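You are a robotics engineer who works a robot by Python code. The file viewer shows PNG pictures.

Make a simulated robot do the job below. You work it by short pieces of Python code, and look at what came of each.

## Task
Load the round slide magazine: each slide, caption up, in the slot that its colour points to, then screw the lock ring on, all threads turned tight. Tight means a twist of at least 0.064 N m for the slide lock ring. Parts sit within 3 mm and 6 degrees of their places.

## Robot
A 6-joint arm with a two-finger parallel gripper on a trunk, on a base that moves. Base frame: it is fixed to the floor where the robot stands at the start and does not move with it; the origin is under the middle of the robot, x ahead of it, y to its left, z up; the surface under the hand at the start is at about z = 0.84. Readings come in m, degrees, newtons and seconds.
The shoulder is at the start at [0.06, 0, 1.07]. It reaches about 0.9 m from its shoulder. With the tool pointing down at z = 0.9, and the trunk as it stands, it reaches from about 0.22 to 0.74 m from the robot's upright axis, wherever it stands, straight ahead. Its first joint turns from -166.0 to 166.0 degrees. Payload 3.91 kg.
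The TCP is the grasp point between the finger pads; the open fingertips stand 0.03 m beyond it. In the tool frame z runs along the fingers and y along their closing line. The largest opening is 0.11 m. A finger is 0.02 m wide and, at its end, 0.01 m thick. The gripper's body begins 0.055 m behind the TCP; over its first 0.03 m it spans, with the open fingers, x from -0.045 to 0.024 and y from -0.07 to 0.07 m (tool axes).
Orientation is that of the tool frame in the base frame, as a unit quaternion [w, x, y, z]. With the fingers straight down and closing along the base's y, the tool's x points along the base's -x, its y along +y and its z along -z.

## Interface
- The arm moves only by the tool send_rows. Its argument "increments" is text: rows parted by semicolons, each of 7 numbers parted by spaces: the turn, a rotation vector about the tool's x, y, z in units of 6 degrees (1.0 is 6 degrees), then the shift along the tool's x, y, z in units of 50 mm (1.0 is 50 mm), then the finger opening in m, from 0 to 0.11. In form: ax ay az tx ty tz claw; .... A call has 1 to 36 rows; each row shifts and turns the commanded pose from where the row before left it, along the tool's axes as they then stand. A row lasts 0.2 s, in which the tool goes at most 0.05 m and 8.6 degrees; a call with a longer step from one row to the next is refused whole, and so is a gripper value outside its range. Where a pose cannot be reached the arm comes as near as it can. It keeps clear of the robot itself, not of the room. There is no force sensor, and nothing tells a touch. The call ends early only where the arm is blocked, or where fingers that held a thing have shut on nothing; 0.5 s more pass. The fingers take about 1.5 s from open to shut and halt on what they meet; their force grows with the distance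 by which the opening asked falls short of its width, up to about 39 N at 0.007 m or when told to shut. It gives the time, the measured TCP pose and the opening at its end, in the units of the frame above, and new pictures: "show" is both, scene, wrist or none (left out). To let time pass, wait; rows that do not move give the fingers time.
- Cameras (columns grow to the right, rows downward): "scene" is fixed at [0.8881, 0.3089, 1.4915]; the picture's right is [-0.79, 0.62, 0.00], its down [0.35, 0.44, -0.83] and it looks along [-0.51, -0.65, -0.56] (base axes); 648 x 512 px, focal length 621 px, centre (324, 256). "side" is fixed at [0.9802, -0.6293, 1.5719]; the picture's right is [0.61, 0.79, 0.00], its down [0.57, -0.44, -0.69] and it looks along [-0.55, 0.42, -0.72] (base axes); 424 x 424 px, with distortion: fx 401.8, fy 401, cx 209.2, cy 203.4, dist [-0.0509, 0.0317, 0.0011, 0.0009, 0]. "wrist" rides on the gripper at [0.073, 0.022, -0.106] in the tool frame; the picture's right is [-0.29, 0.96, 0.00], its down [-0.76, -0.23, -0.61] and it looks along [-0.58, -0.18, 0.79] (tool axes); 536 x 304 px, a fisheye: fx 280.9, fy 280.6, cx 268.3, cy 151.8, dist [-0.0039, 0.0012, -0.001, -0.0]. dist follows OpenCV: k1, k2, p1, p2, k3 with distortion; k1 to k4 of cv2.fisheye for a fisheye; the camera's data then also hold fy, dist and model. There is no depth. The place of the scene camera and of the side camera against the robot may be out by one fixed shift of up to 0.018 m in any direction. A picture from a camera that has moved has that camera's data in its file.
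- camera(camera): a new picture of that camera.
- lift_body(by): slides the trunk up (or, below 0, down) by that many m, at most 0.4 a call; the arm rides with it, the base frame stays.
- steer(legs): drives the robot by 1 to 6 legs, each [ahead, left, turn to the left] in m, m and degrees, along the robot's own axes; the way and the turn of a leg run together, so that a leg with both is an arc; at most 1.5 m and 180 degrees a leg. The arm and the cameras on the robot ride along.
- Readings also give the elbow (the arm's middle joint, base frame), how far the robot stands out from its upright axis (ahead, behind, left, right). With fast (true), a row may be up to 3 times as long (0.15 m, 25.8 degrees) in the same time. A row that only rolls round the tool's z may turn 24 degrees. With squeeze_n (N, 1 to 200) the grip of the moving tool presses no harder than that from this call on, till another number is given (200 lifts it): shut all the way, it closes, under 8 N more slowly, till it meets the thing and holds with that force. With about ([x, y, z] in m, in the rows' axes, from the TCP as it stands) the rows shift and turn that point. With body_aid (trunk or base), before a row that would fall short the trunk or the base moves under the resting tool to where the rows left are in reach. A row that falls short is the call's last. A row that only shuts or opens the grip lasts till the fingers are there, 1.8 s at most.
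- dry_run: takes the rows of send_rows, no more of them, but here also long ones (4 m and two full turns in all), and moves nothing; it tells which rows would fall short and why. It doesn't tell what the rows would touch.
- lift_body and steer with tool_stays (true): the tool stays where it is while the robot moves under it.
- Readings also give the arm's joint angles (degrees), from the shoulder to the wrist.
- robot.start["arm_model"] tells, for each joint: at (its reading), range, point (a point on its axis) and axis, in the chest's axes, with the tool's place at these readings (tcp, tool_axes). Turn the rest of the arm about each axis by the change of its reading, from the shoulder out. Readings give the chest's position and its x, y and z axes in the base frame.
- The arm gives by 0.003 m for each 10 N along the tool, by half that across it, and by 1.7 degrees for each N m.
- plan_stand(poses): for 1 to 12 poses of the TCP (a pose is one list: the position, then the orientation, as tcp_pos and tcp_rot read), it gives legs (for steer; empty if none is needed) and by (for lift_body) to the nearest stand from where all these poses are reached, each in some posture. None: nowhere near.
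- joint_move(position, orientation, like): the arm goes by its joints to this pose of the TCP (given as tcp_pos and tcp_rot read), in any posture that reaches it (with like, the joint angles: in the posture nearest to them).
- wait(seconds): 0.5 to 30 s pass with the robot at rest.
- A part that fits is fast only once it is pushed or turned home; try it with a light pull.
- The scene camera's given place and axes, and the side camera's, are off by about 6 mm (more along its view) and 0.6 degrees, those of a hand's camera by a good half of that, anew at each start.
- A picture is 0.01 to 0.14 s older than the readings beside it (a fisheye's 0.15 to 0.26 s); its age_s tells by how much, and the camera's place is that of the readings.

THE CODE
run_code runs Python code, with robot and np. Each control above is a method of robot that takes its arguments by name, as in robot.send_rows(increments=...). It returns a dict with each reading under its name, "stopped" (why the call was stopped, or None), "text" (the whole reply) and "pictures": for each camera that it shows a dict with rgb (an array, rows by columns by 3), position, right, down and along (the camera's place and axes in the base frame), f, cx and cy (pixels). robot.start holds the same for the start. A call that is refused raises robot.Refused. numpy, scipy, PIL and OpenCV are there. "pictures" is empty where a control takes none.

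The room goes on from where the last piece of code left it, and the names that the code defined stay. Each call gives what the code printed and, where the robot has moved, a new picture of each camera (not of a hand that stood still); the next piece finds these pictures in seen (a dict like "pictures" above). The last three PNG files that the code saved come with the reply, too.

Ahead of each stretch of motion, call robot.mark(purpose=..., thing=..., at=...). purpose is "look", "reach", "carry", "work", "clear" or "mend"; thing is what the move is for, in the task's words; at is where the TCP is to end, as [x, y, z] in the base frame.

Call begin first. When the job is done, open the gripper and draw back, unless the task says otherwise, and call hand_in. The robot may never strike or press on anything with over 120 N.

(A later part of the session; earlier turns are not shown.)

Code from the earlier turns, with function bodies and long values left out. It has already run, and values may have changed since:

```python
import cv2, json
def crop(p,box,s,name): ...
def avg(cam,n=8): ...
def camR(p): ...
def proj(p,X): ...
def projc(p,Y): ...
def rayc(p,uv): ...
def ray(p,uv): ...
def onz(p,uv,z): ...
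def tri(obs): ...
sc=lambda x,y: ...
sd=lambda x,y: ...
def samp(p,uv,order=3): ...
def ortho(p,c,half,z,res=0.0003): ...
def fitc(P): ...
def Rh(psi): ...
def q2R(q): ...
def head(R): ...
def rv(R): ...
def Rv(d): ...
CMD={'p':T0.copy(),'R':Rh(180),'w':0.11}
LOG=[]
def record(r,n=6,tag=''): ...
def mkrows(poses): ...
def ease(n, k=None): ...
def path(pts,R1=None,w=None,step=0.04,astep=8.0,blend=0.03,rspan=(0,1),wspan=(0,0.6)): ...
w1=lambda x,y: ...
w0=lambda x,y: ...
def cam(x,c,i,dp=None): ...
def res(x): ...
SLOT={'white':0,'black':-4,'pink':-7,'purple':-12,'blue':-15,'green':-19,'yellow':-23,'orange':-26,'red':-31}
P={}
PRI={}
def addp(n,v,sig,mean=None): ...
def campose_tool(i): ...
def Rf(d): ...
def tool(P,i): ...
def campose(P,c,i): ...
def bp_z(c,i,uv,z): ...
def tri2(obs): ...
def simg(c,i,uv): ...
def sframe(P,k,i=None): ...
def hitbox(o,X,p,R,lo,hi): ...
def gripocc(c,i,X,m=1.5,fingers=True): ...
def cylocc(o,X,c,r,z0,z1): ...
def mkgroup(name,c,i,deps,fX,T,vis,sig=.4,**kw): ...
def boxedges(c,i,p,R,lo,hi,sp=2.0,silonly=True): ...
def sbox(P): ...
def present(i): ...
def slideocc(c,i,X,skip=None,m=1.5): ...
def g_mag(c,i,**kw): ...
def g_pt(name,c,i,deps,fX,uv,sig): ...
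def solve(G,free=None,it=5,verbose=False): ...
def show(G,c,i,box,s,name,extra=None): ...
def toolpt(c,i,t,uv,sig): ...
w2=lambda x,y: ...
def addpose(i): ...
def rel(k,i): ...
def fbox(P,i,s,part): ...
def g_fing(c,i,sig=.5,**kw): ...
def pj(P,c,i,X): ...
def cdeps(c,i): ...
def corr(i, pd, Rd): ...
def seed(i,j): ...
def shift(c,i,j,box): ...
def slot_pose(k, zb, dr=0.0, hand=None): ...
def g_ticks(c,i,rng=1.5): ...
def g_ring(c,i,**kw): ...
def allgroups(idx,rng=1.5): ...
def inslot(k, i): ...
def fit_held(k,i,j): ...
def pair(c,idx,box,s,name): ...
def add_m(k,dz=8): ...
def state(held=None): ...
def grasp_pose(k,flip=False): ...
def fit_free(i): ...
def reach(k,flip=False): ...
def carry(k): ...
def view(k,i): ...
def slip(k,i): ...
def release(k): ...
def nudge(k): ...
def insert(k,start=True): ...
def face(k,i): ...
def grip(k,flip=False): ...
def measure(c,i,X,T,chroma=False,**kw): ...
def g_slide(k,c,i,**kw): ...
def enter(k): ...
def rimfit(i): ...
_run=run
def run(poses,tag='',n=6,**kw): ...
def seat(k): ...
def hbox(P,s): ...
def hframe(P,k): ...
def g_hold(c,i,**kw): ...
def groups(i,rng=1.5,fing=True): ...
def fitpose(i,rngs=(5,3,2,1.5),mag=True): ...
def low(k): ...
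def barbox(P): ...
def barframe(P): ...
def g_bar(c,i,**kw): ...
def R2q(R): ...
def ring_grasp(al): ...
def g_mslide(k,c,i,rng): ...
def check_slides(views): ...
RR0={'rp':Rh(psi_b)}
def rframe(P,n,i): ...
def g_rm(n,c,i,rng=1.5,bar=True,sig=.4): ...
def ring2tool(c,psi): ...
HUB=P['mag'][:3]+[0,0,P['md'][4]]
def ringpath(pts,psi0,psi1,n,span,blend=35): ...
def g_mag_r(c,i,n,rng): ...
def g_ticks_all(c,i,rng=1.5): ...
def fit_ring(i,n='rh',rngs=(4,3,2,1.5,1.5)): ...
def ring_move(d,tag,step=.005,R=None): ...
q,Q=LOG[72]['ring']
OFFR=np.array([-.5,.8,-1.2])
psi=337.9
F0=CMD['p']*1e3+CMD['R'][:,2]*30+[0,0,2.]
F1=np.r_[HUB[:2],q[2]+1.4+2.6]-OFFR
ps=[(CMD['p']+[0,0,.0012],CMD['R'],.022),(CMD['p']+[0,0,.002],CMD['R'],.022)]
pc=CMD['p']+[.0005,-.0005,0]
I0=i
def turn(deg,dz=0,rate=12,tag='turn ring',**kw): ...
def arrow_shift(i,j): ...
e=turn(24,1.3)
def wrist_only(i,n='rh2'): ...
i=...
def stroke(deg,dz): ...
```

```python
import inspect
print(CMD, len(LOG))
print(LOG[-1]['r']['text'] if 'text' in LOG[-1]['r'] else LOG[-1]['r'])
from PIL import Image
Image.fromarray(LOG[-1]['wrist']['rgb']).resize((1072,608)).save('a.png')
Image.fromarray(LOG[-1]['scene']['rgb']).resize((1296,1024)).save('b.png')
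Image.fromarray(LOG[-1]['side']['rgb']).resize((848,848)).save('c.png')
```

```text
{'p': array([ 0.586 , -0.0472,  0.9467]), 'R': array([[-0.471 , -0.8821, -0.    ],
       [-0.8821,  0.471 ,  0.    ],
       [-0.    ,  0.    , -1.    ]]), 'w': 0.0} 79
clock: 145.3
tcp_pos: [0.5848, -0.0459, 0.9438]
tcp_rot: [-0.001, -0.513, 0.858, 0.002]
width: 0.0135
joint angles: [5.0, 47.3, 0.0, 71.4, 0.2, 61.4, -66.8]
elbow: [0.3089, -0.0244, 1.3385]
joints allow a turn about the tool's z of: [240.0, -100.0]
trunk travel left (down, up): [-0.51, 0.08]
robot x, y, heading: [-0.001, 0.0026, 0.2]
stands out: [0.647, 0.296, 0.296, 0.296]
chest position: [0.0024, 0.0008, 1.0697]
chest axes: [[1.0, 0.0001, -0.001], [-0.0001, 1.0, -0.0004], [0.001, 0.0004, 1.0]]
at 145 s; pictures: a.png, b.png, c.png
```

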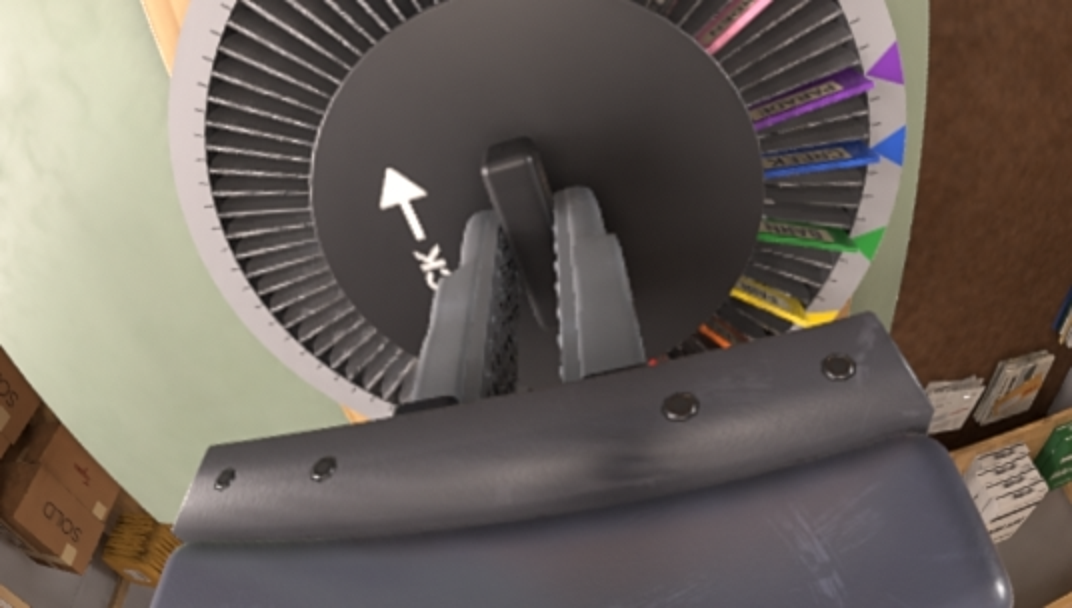

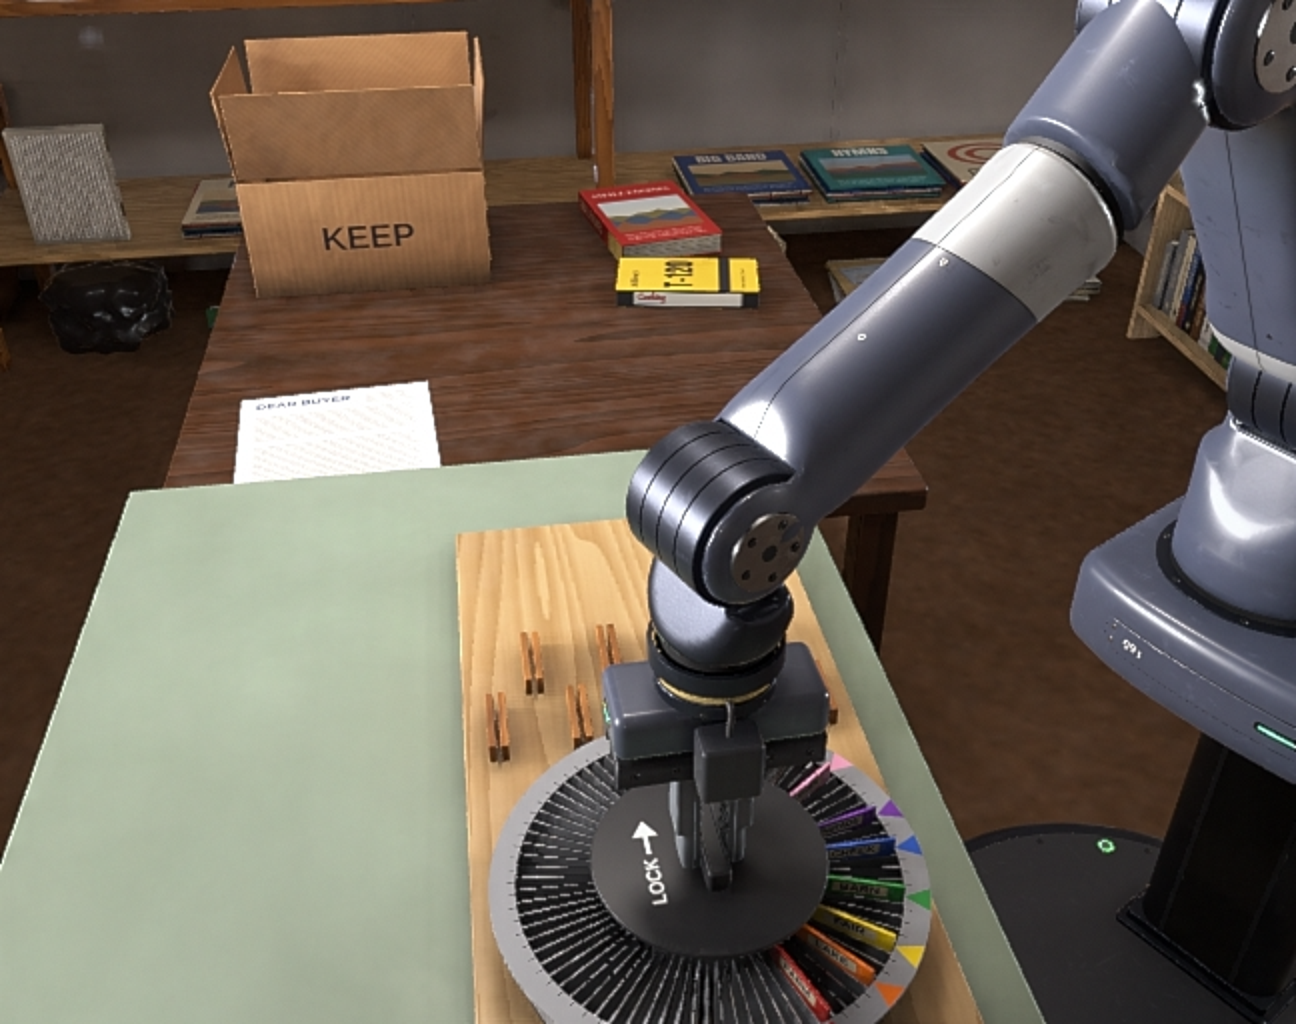

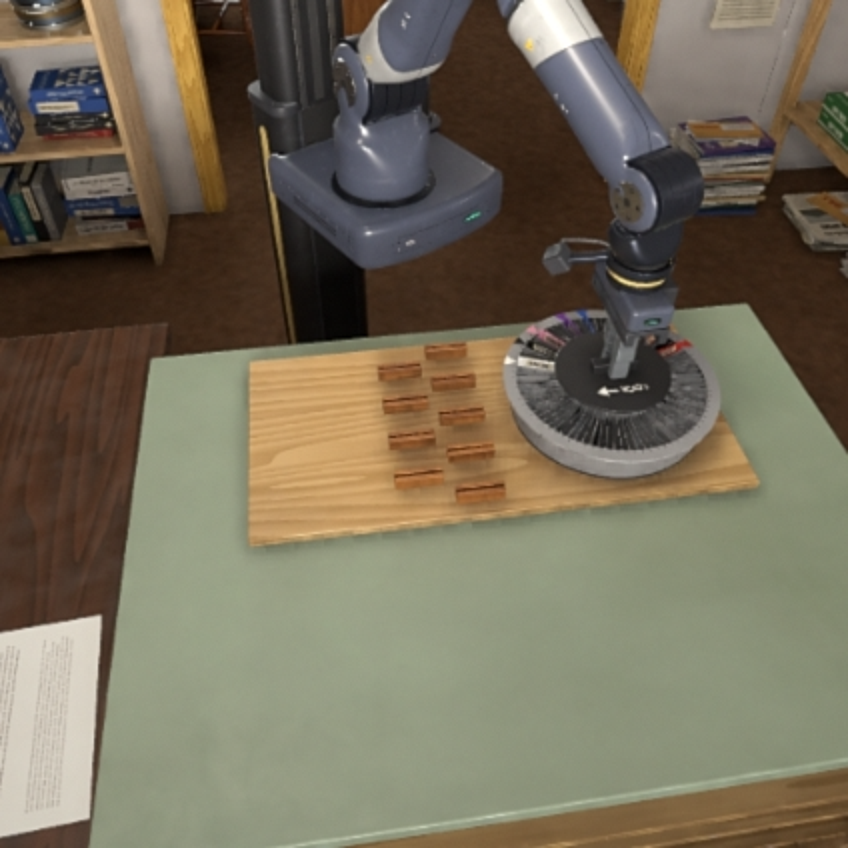

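```python
robot.mark(purpose='work',thing='lock ring',at=[float(v) for v in CMD['p']-[0,0,.001]])
for k in range(3):
    res=stroke(20,.4)
    print('res',res)
    if res: break
```

```text
79 turn ring t 146.2 stopped None p [ 0.5851 -0.0454  0.9446] err mm [-0.9  1.8 -1.7] rot err [ 0.26 -0.03  0.06] w 0.0135 j [4.9, 47.2, 0.0, 71.8, -0.1, 60.9, -46.7] chest [0.0026, 0.0006, 1.0697]
   arrow [0.16 0.34] 1.0
true-cmd [ 0.24  1.36 -1.87] [ 0.01  0.22 -0.1 ] in hand [ 0.61 -0.08 33.   -0.23 -0.1  -0.68]
ring-hub [ 0.71 -0.4   3.71] head 222.48 tilt [-0.3   0.26]
   wrist only [ 0.34  0.18 32.19  0.16  1.12  0.24] ring-hub [0.09 0.2  4.51] tilt [-0.65 -1.01]
res False
80 turn ring t 147.1 stopped None p [ 0.5852 -0.0455  0.9442] err mm [-0.8  1.7 -1.7] rot err [ 0.11  0.02 -0.  ] w 0.0135 j [4.9, 47.3, 0.0, 71.7, -0.2, 60.9, -26.8] chest [0.0026, 0.0006, 1.0697]
   arrow [0.17 0.39] 1.0
true-cmd [-0.15  1.68 -1.96] [-0.27  0.16  0.18] in hand [ 0.23 -0.02 32.73  0.29 -0.38 -0.35]
ring-hub [0.56 0.12 3.49] head 202.44 tilt [ 0.3 -0.4]
   wrist only [ 0.3   0.2  32.31  0.45 -0.14 -0.25] ring-hub [0.23 0.19 3.94] tilt [ 0.28 -0.57]
res False
81 turn ring t 148.0 stopped None p [ 0.5859 -0.046   0.9446] err mm [-0.1  1.2 -0.9] rot err [ 0.23  0.12 -0.16] w 0.0135 j [4.9, 47.3, 0.0, 71.7, -0.2, 61.0, -6.8] chest [0.0026, 0.0006, 1.0697]
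   arrow [0.19 0.42] 1.0
true-cmd [-0.14  1.4  -1.99] [-0.21  0.21  0.31] in hand [ 0.27  0.11 32.72  0.25 -0.41 -0.56]
ring-hub [0.47 0.08 3.07] head 182.78 tilt [ 0.21 -0.44]
   wrist only [ 0.2   0.18 32.43  0.31 -0.08 -0.3 ] ring-hub [0.27 0.14 3.39] tilt [ 0.08 -0.51]
res False
at 148 s; pictures: scene, wrist, side, c.png, b.png, a.png
```

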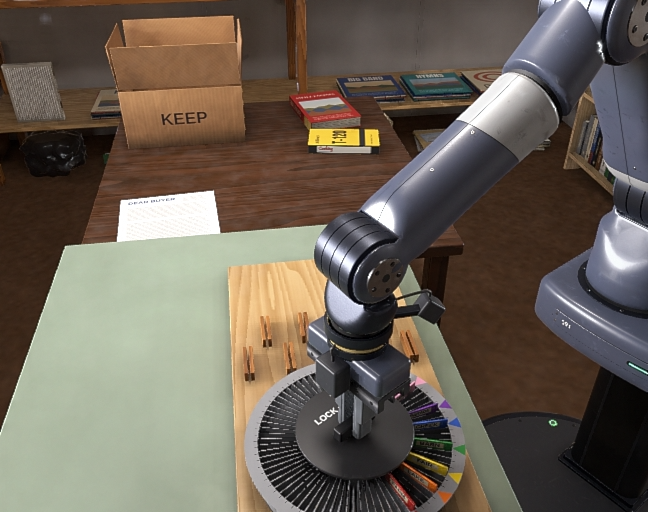

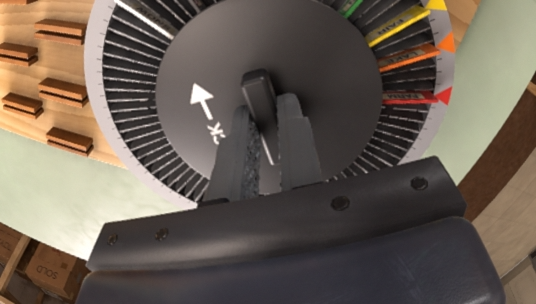

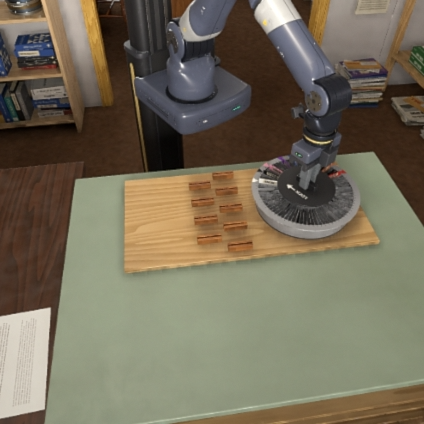

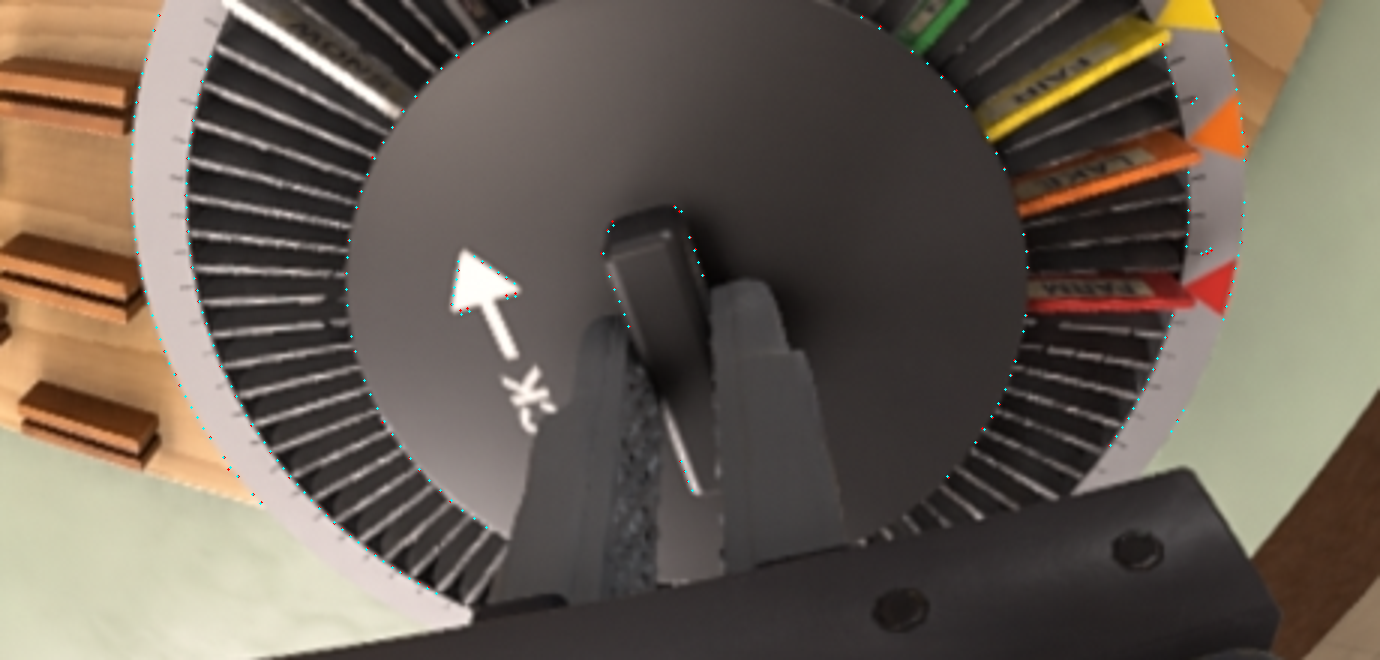

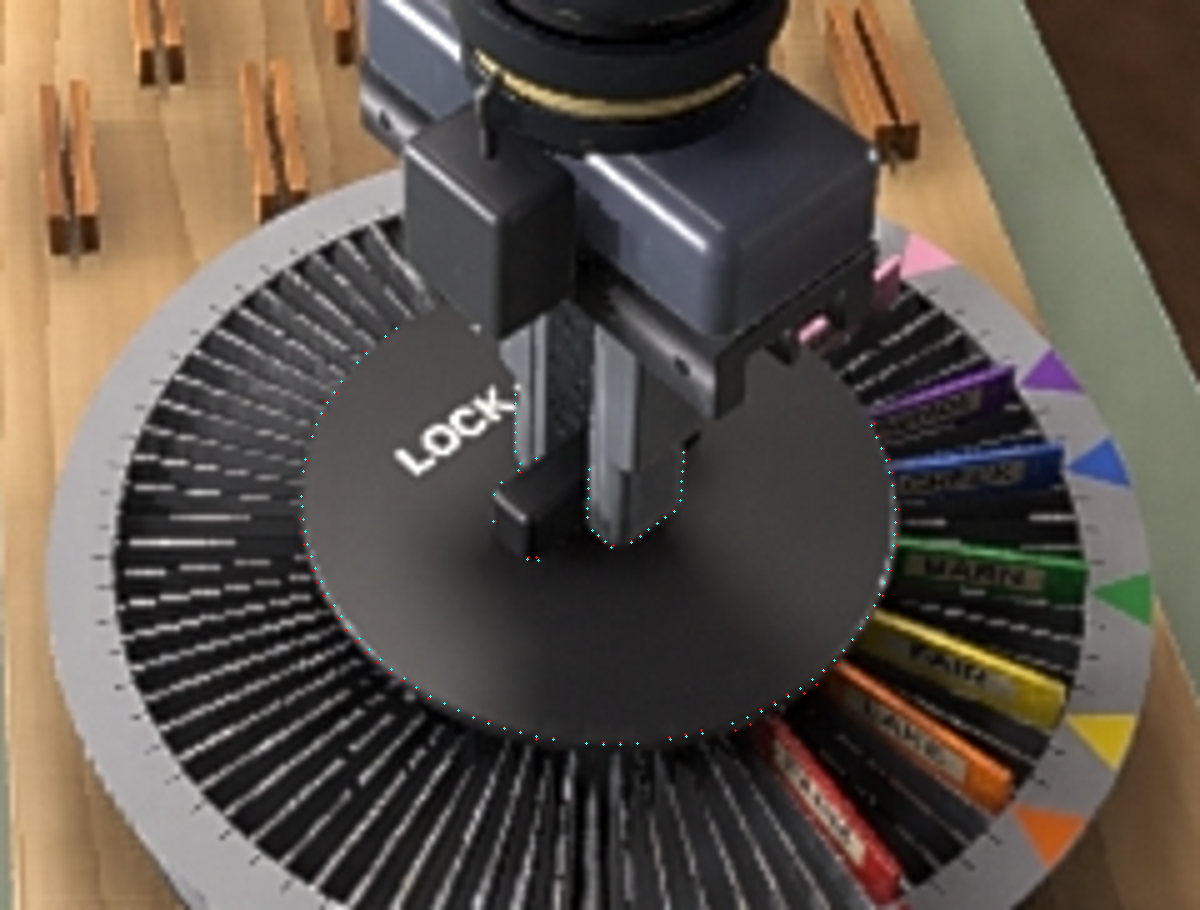

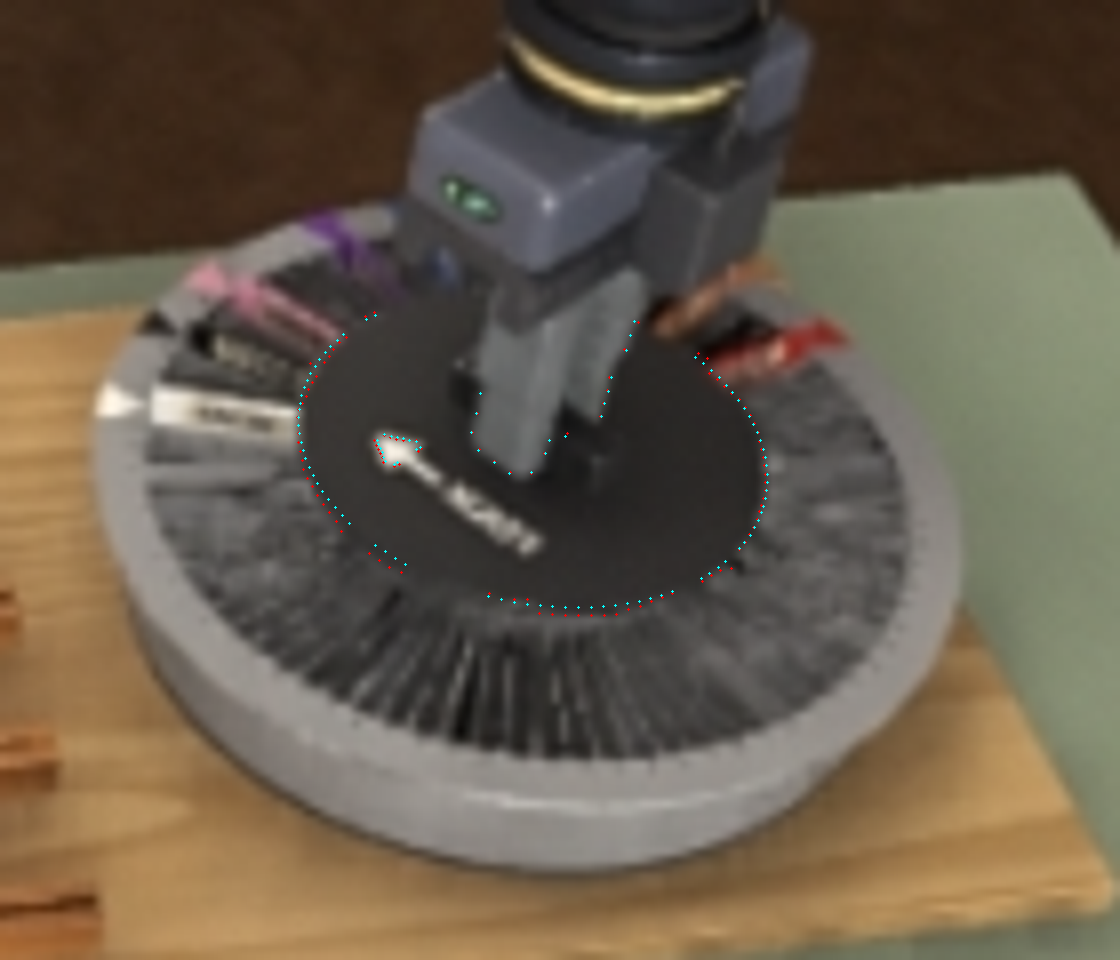

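```python
for k in range(2):
    res=stroke(16,.25)
    print('res',res)
    if res: break
```

```text
82 turn ring t 149.4 stopped None p [ 0.5863 -0.0464  0.9436] err mm [ 0.3  0.8 -1.7] rot err [ 0.01  0.11 -0.09] w 0.0135 j [5.0, 47.4, 0.0, 71.5, 0.0, 61.2, 9.1] chest [0.0027, 0.0006, 1.0696]
   arrow [0.22 0.56] 1.0
true-cmd [-0.51  1.14 -2.1 ] [-0.01  0.17  0.46] in hand [ 0.15  0.05 32.87  0.18 -0.43 -0.78]
ring-hub [ 0.26 -0.08  2.57] head 167.13 tilt [ 0.21 -0.29]
   wrist only [ 0.4   0.13 32.87  0.32 -0.96 -1.2 ] ring-hub [-0.05  0.17  2.64] tilt [ 0.76 -0.6 ]
res False
83 turn ring t 150.5 stopped None p [ 0.5863 -0.0462  0.9435] err mm [ 0.3  1.  -1.5] rot err [0.28 0.16 0.03] w 0.0135 j [5.0, 47.5, 0.0, 71.4, -0.1, 61.3, 25.1] chest [0.0027, 0.0006, 1.0696]
   arrow [0.33 0.08] 1.0
true-cmd [ 0.25  0.9  -1.56] [-0.02  0.55 -0.17] in hand [ 0.4   0.1  33.23  0.09 -0.56 -0.77]
ring-hub [ 0.63 -0.12  2.5 ] head 150.51 tilt [-0.12 -0.37]
   wrist only [ 0.53  0.08 33.24  0.15 -1.1  -1.25] ring-hub [-0.09 -0.09  2.54] tilt [ 0.71 -0.7 ]
res False
at 151 s; pictures: scene, wrist, side, c.png, b.png, a.png
```

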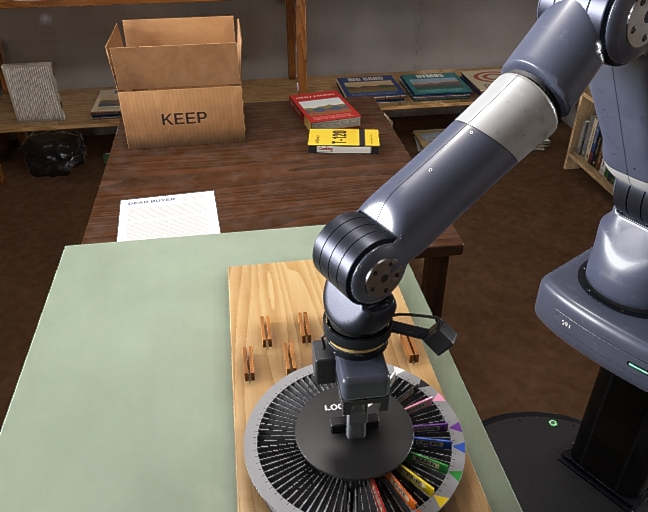

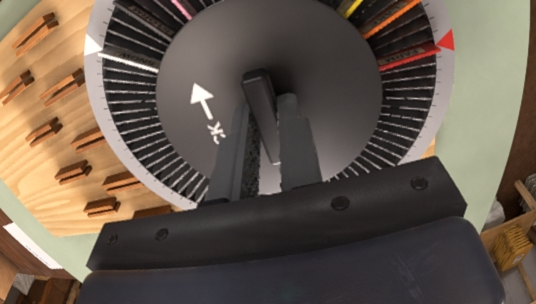

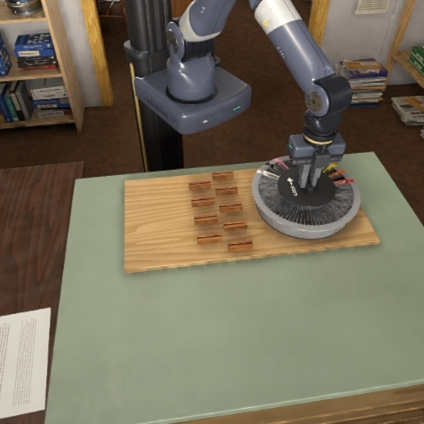

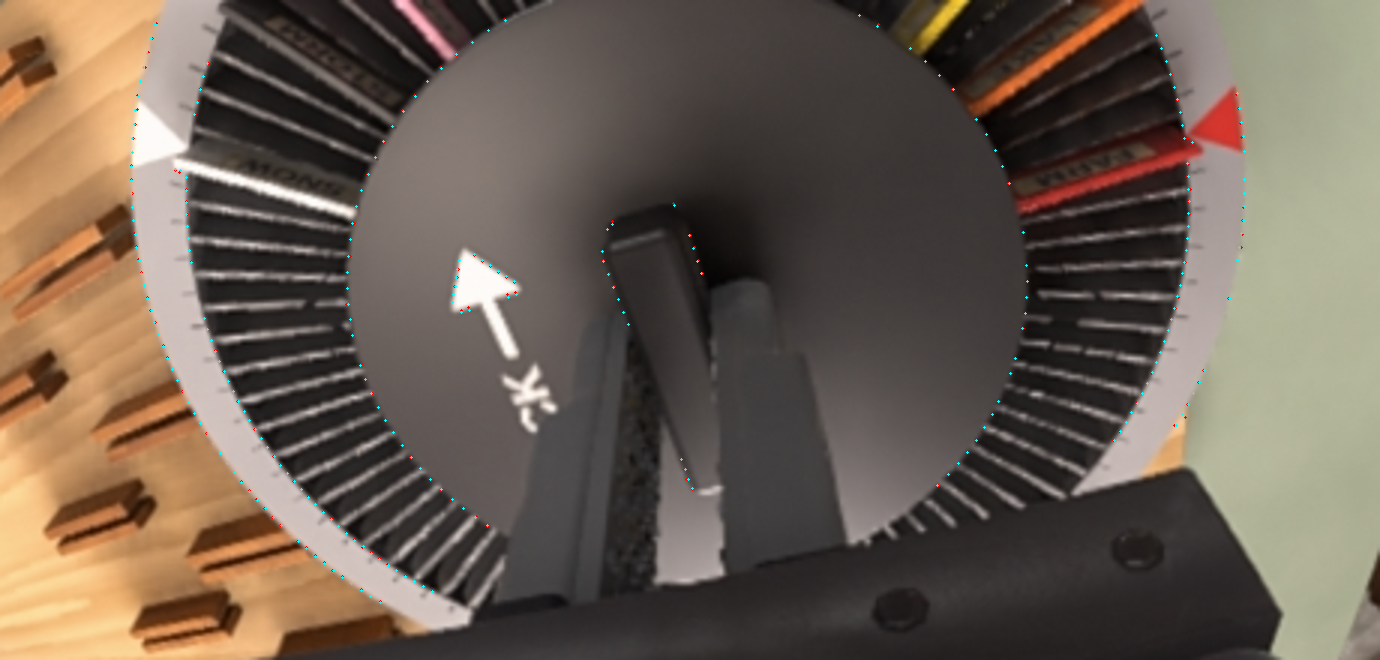

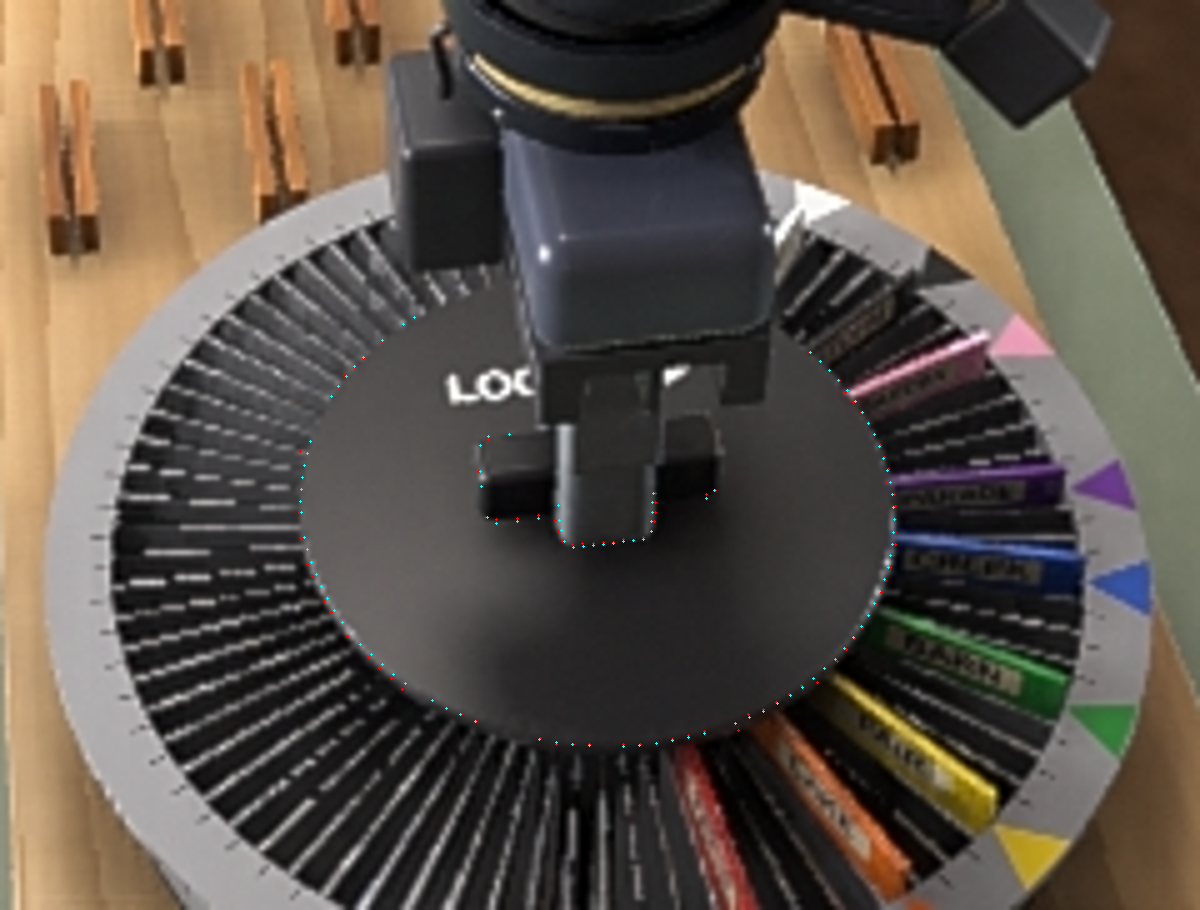

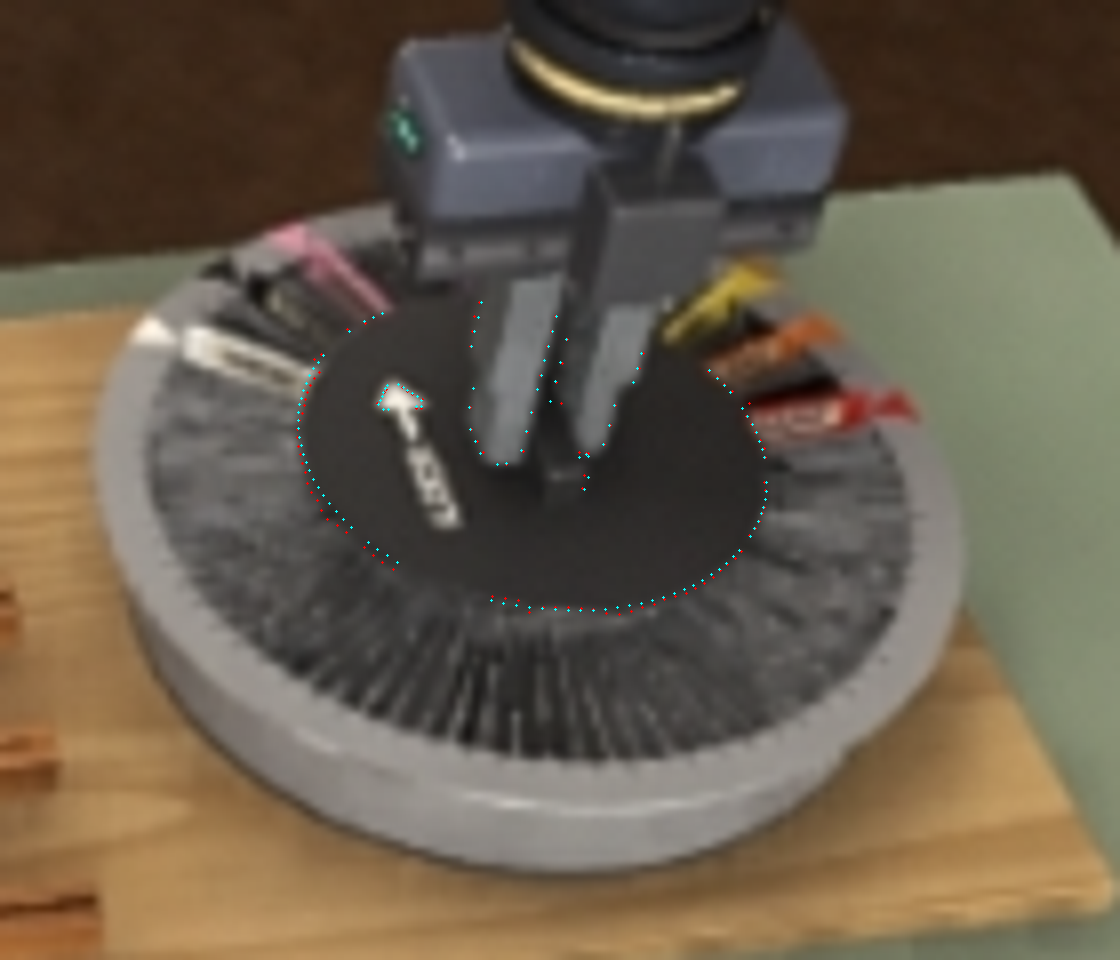

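```python
MAG0=P['mag'].copy(); M0={k:P['m_'+k].copy() for k in SLOT}; PRI_MAG0=PRI['mag']
def set_mag(v):
    P['mag']=np.array(v,float); d=np.radians(v[3]-MAG0[3]); Q=np.array([[np.cos(d),-np.sin(d)],[np.sin(d),np.cos(d)]])
    for k in SLOT:
        m=M0[k].copy(); m[:2]=v[:2]+Q@(m[:2]-MAG0[:2]); m[2]+=v[2]-MAG0[2]; m[3]+=v[3]-MAG0[3]; P['m_'+k]=m; PRI['m_'+k]=(m.copy(),PRI['m_'+k][1])
def fit_mag(i,dpsi,cams=('scene',),zs=.01):
    v=MAG0+[0,0,0,dpsi]; set_mag(v); PRI['mag']=(v.copy(),np.array([5,5,zs,5.]))
    for rng in (4,3,2.5,2.1,2.1):
        G=[g for c in cams for g in g_mag_r(c,i,'rh2',rng)]; solve(G,['mag'],it=3); set_mag(P['mag'].copy())
    LOG[i]['mag']=P['mag'].copy(); return P['mag']-MAG0,G
for i in range(74,84):
    d,G=fit_mag(i,0 if i<83 else -15); d2,_=fit_mag(i,d[3],('side',)); d3,_=fit_mag(i,d[3],('scene','side'),3)
    print(i,round(head(LOG[i]['cR']),1),d.round(2),d2.round(2),d3.round(2))
show(G,'scene',83,(235,330,475,512),5,'b.png')
```

```text
74 337.9 [0.5  0.19 0.   0.17] [ 0.48 -0.1   0.   -0.13] [ 0.4   0.08 -0.14  0.14]
75 313.9 [0.52 0.18 0.   0.17] [ 0.48 -0.11  0.   -0.11] [ 0.42  0.08 -0.14  0.14]
76 289.9 [0.51 0.15 0.   0.16] [ 0.4  -0.05  0.   -0.02] [ 0.42  0.06 -0.1   0.13]
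77 265.9 [ 0.52  0.17 -0.    0.17] [ 0.5  -0.17 -0.   -0.09] [ 0.41  0.04 -0.19  0.15]
78 241.9 [ 0.52  0.17 -0.    0.18] [ 0.51 -0.2   0.   -0.19] [ 0.4   0.03 -0.2   0.15]
79 221.9 [ 0.51  0.15 -0.    0.17] [ 0.43 -0.09 -0.   -0.13] [ 0.4   0.05 -0.14  0.13]
80 201.9 [ 0.49  0.14 -0.    0.17] [ 0.47 -0.16 -0.   -0.17] [ 0.39  0.03 -0.16  0.14]
81 181.9 [ 0.46  0.13 -0.    0.16] [ 0.35 -0.09 -0.   -0.08] [ 0.36  0.03 -0.13  0.12]
82 165.9 [ 0.81 -0.51  0.   -0.56] [ 0.66 -0.2   0.   -0.56] [ 0.89 -0.4   0.23 -0.59]
83 149.9 [  0.96  -0.01   0.   -16.36] [  0.97  -0.09   0.   -16.51] [  0.95  -0.03  -0.01 -16.37]
at 151 s; pictures: b.png
```

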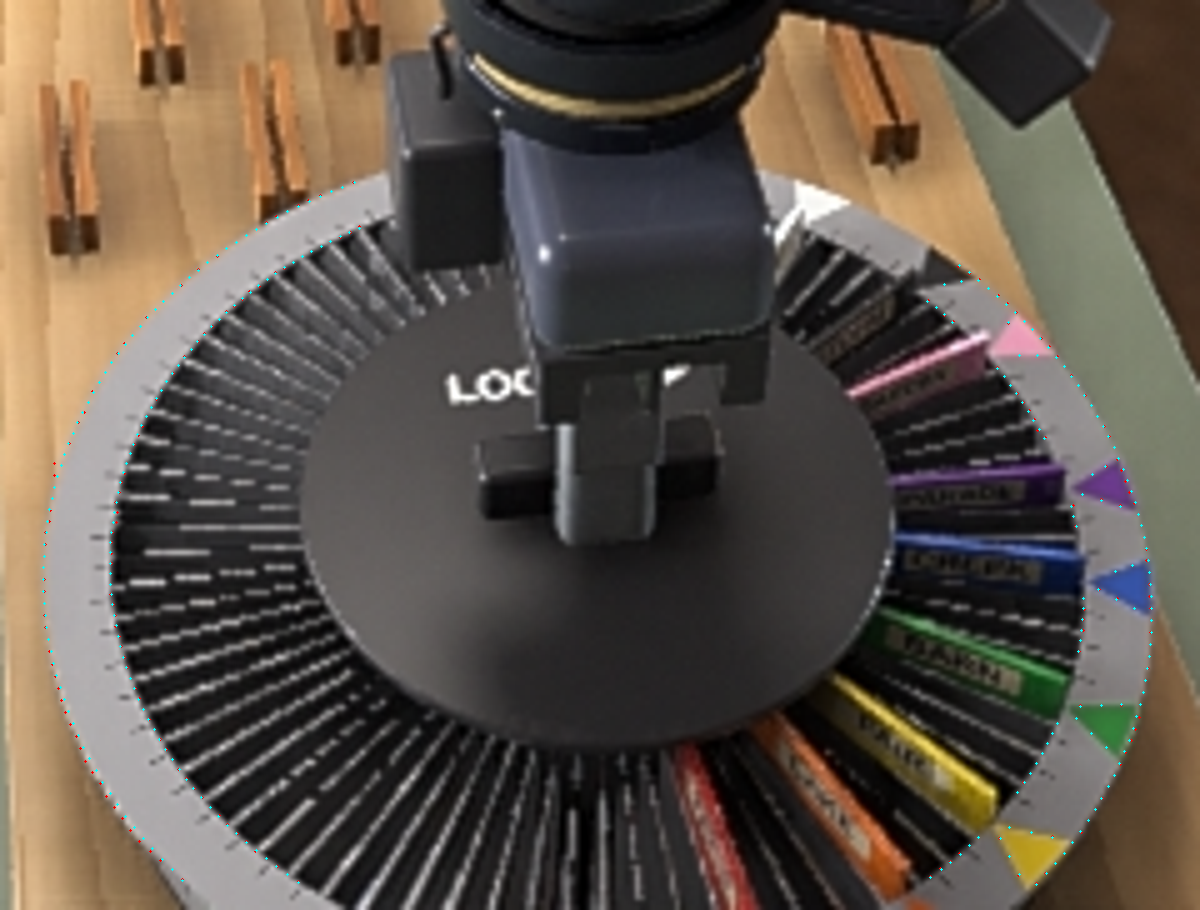

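```python
set_mag(LOG[83]['mag']); HUB=P['mag'][:3]+[0,0,P['md'][4]]
h=head(CMD['R']); p1=CMD['p']-[0,0,.003]
robot.mark(purpose='work',thing='lock ring',at=[float(v) for v in p1])
ps=[(CMD['p']-[0,0,.0018],Rh(h),0.),(p1,Rh(h),0.),(p1,Rh(h-2),0.),(p1,Rh(h-4.5),0.),(p1,Rh(h-7),0.)]
e=_run(ps,'tighten ring',3); e['present']=state(); i=len(LOG)-1; seed(i,i-1)
def report(i):
    global HUB
    print('arrow',arrow_shift(I0,i))
    best=None
    for dp in (0,-2,-4,-6):
        d,G=fit_mag(i,LOG[i-1]['mag'][3]-MAG0[3]+dp,('scene',))
        r=np.concatenate([g['fn'](P) for g in G if g['name']=='tri']); sc_=(np.abs(r)<1).sum()
        if best is None or sc_>best[0]: best=(sc_,d)
    d,G=fit_mag(i,best[1][3],('scene','side'),3); print('mag',d.round(2),'score',best[0]); HUB=P['mag'][:3]+[0,0,P['md'][4]]
    q,Q=fit_ring(i,'rh2'); wrist_only(i); print('ring rel. mag',round(head(Q)-d[3],2))
report(i)
```

```text
84 tighten ring t 151.8 stopped None p [ 0.5863 -0.0461  0.9433] err mm [0.3 1.1 1.3] rot err [ 0.11 -0.04 -0.48] w 0.0135 j [5.0, 47.5, 0.0, 71.4, -0.1, 61.1, 31.7] chest [0.0024, 0.0006, 1.0696]
arrow (array([0.25, 0.54]), 1.0)
mag [  1.03   0.07  -0.04 -16.31] score 25
true-cmd [0.39 1.23 1.29] [-0.16  0.09 -0.12] in hand [ 0.43  0.12 33.06  0.19 -0.24 -1.09]
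ring-hub [0.03 0.13 2.55] head 143.87 tilt [-0.01 -0.45]
   wrist only [ 0.52  0.05 33.04  0.11 -0.76 -1.42] ring-hub [-0.42  0.17  2.6 ] tilt [ 0.67 -0.74]
ring rel. mag 160.18
at 152 s; pictures: scene, wrist, side, c.png, b.png, a.png
```

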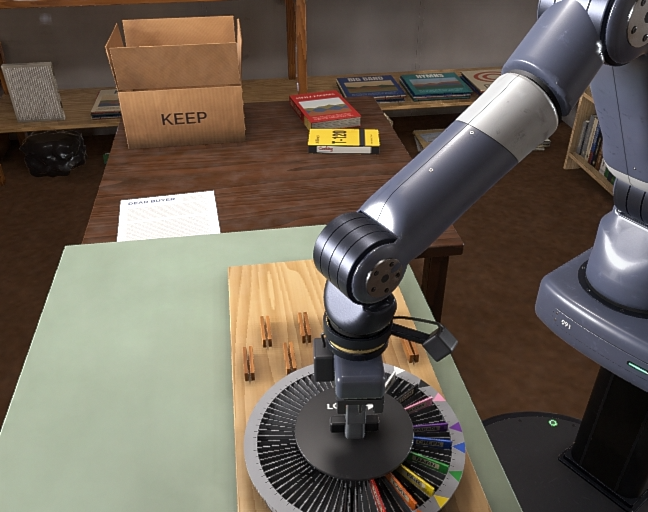

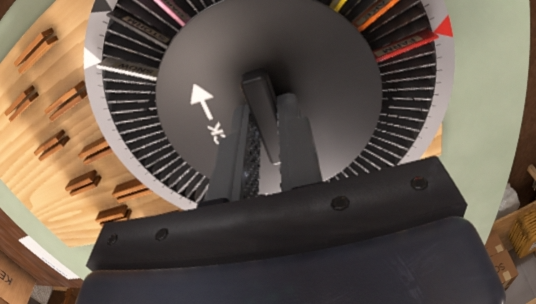

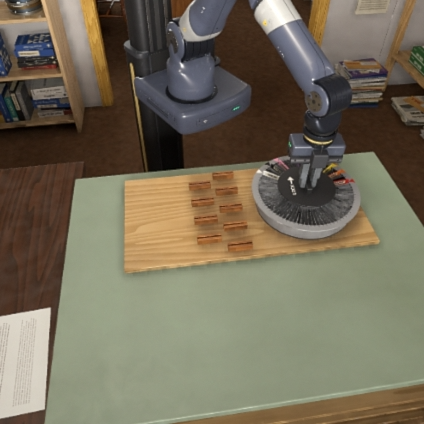

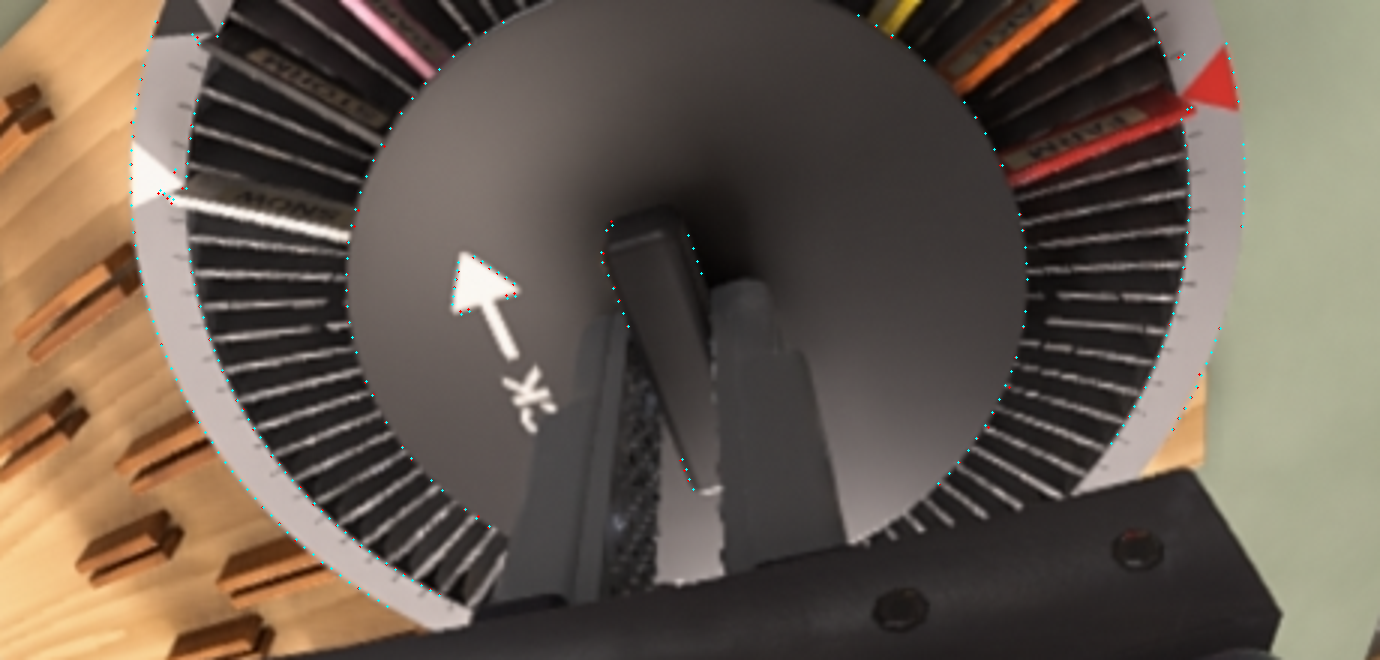

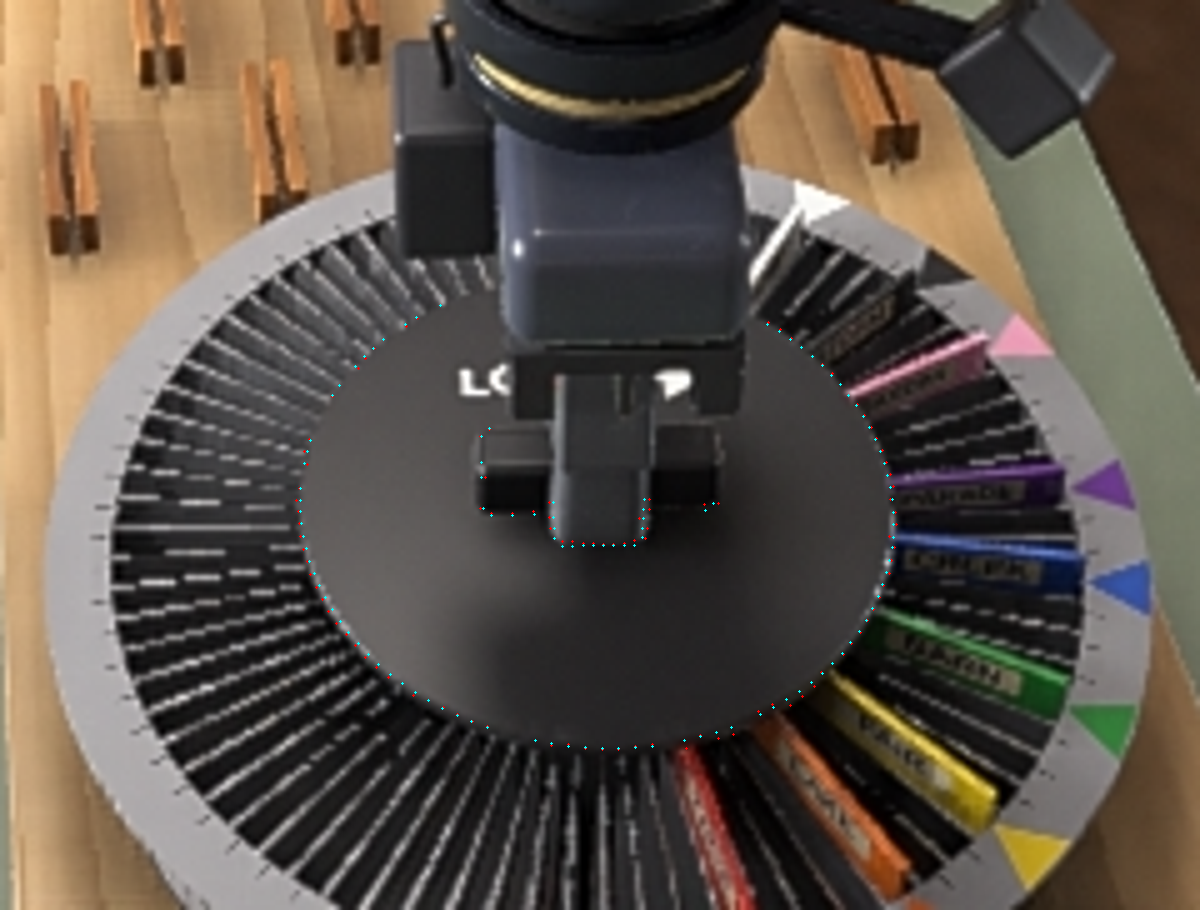

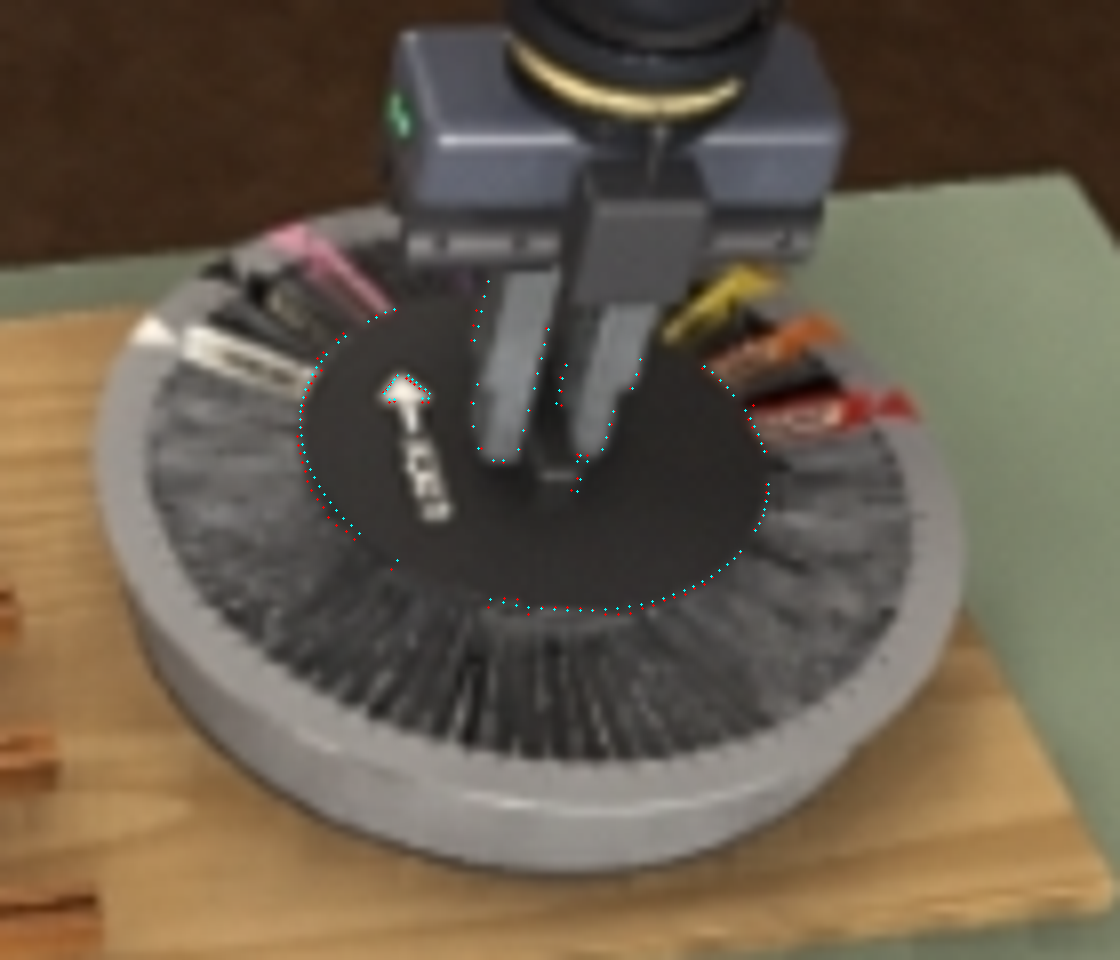

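```python
r=robot.camera(camera='wrist'); print(r['text'])
for j in range(72,85):
    e=LOG[j]; ja=e['r']['joint angles']; print(j,e['tag'],round(head(e['cR']),2),ja,'sum',round(head(e['cR'])+ja[6]-ja[0]+ja[4]*np.cos(np.radians(ja[5])),2),rv(e['cR'].T@e['R']).round(2),e['w'],e['r']['clock'])
```

```text
taken
72 set ring 338.0 [7.6, 62.1, 0.0, 45.7, 6.2, 96.3, -166.2] sum 163.52 [ 0.1   0.16 -0.07] 0.013 138.8
73 upright ring 337.9 [4.9, 46.9, 0.0, 71.7, 0.1, 61.5, -162.9] sum 170.15 [-0.02 -0.11  0.05] 0.0221 140.6
74 close ring 337.9 [5.0, 47.0, 0.0, 71.5, 0.1, 61.6, -163.1] sum 169.85 [-0.04 -0.23  0.05] 0.0135 141.6
75 turn ring 313.9 [5.0, 47.1, 0.0, 71.6, 0.0, 61.3, -138.8] sum 170.1 [-0.    0.    0.06] 0.0135 142.6
76 turn ring 289.9 [5.0, 47.1, 0.0, 71.6, 0.0, 61.3, -114.6] sum 170.3 [0.   0.   0.36] 0.0135 143.5
77 turn ring 265.9 [5.0, 47.2, 0.0, 71.5, 0.1, 61.3, -90.7] sum 170.25 [-0.08  0.08  0.36] 0.0135 144.4
78 turn ring 241.9 [5.0, 47.3, 0.0, 71.4, 0.2, 61.4, -66.8] sum 170.2 [-0.26 -0.02  0.15] 0.0135 145.3
79 turn ring 221.9 [4.9, 47.2, 0.0, 71.8, -0.1, 60.9, -46.7] sum 170.25 [ 0.26 -0.03  0.06] 0.0135 146.2
80 turn ring 201.9 [4.9, 47.3, 0.0, 71.7, -0.2, 60.9, -26.8] sum 170.1 [ 0.11  0.02 -0.  ] 0.0135 147.1
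81 turn ring 181.9 [4.9, 47.3, 0.0, 71.7, -0.2, 61.0, -6.8] sum 170.1 [ 0.23  0.12 -0.16] 0.0135 148.0
82 turn ring 165.9 [5.0, 47.4, 0.0, 71.5, 0.0, 61.2, 9.1] sum 170.0 [ 0.01  0.11 -0.09] 0.0135 149.4
83 turn ring 149.9 [5.0, 47.5, 0.0, 71.4, -0.1, 61.3, 25.1] sum 169.95 [0.28 0.16 0.03] 0.0135 150.5
84 tighten ring 142.9 [5.0, 47.5, 0.0, 71.4, -0.1, 61.1, 31.7] sum 169.55 [ 0.11 -0.04 -0.48] 0.0135 151.8
at 152 s; pictures: none, as the robot has not moved
```

```python
def tighten(deg,dz):
    e=turn(deg,dz,tag='tighten ring'); i=len(LOG)-1; report(i); s,_=arrow_shift(I0,i)
    moved=abs(LOG[i]['mag'][3]-LOG[i-1]['mag'][3])
    return bool(e['r']['stopped'] or e['w']>.0140 or s[1]>1.6 or moved>.6)
print(tighten(10,.3))
```

```text
85 tighten ring t 152.6 stopped None p [ 0.5869 -0.0451  0.9432] err mm [0.9 2.1 1.5] rot err [ 0.11 -0.05 -0.94] w 0.0155 j [4.9, 47.4, 0.0, 71.6, -0.1, 60.9, 41.5] chest [0.0024, 0.0006, 1.0696]
arrow (array([0.7 , 8.15]), 0.91)
mag [  1.03   0.05  -0.09 -16.3 ] score 24
true-cmd [0.1  1.66 1.17] [-0.29  0.09  1.12] in hand [ 0.1   0.07 32.82  0.09 -0.34 -7.61]
ring-hub [0.01 0.27 2.42] head 141.64 tilt [ 0.11 -0.59]
   wrist only [ 0.2  -0.03 32.94  0.13 -1.13 -8.41] ring-hub [-0.17  0.27  2.3 ] tilt [ 0.73 -1.17]
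ring rel. mag 157.94
True
at 153 s; pictures: scene, wrist, side, c.png, b.png, a.png
```

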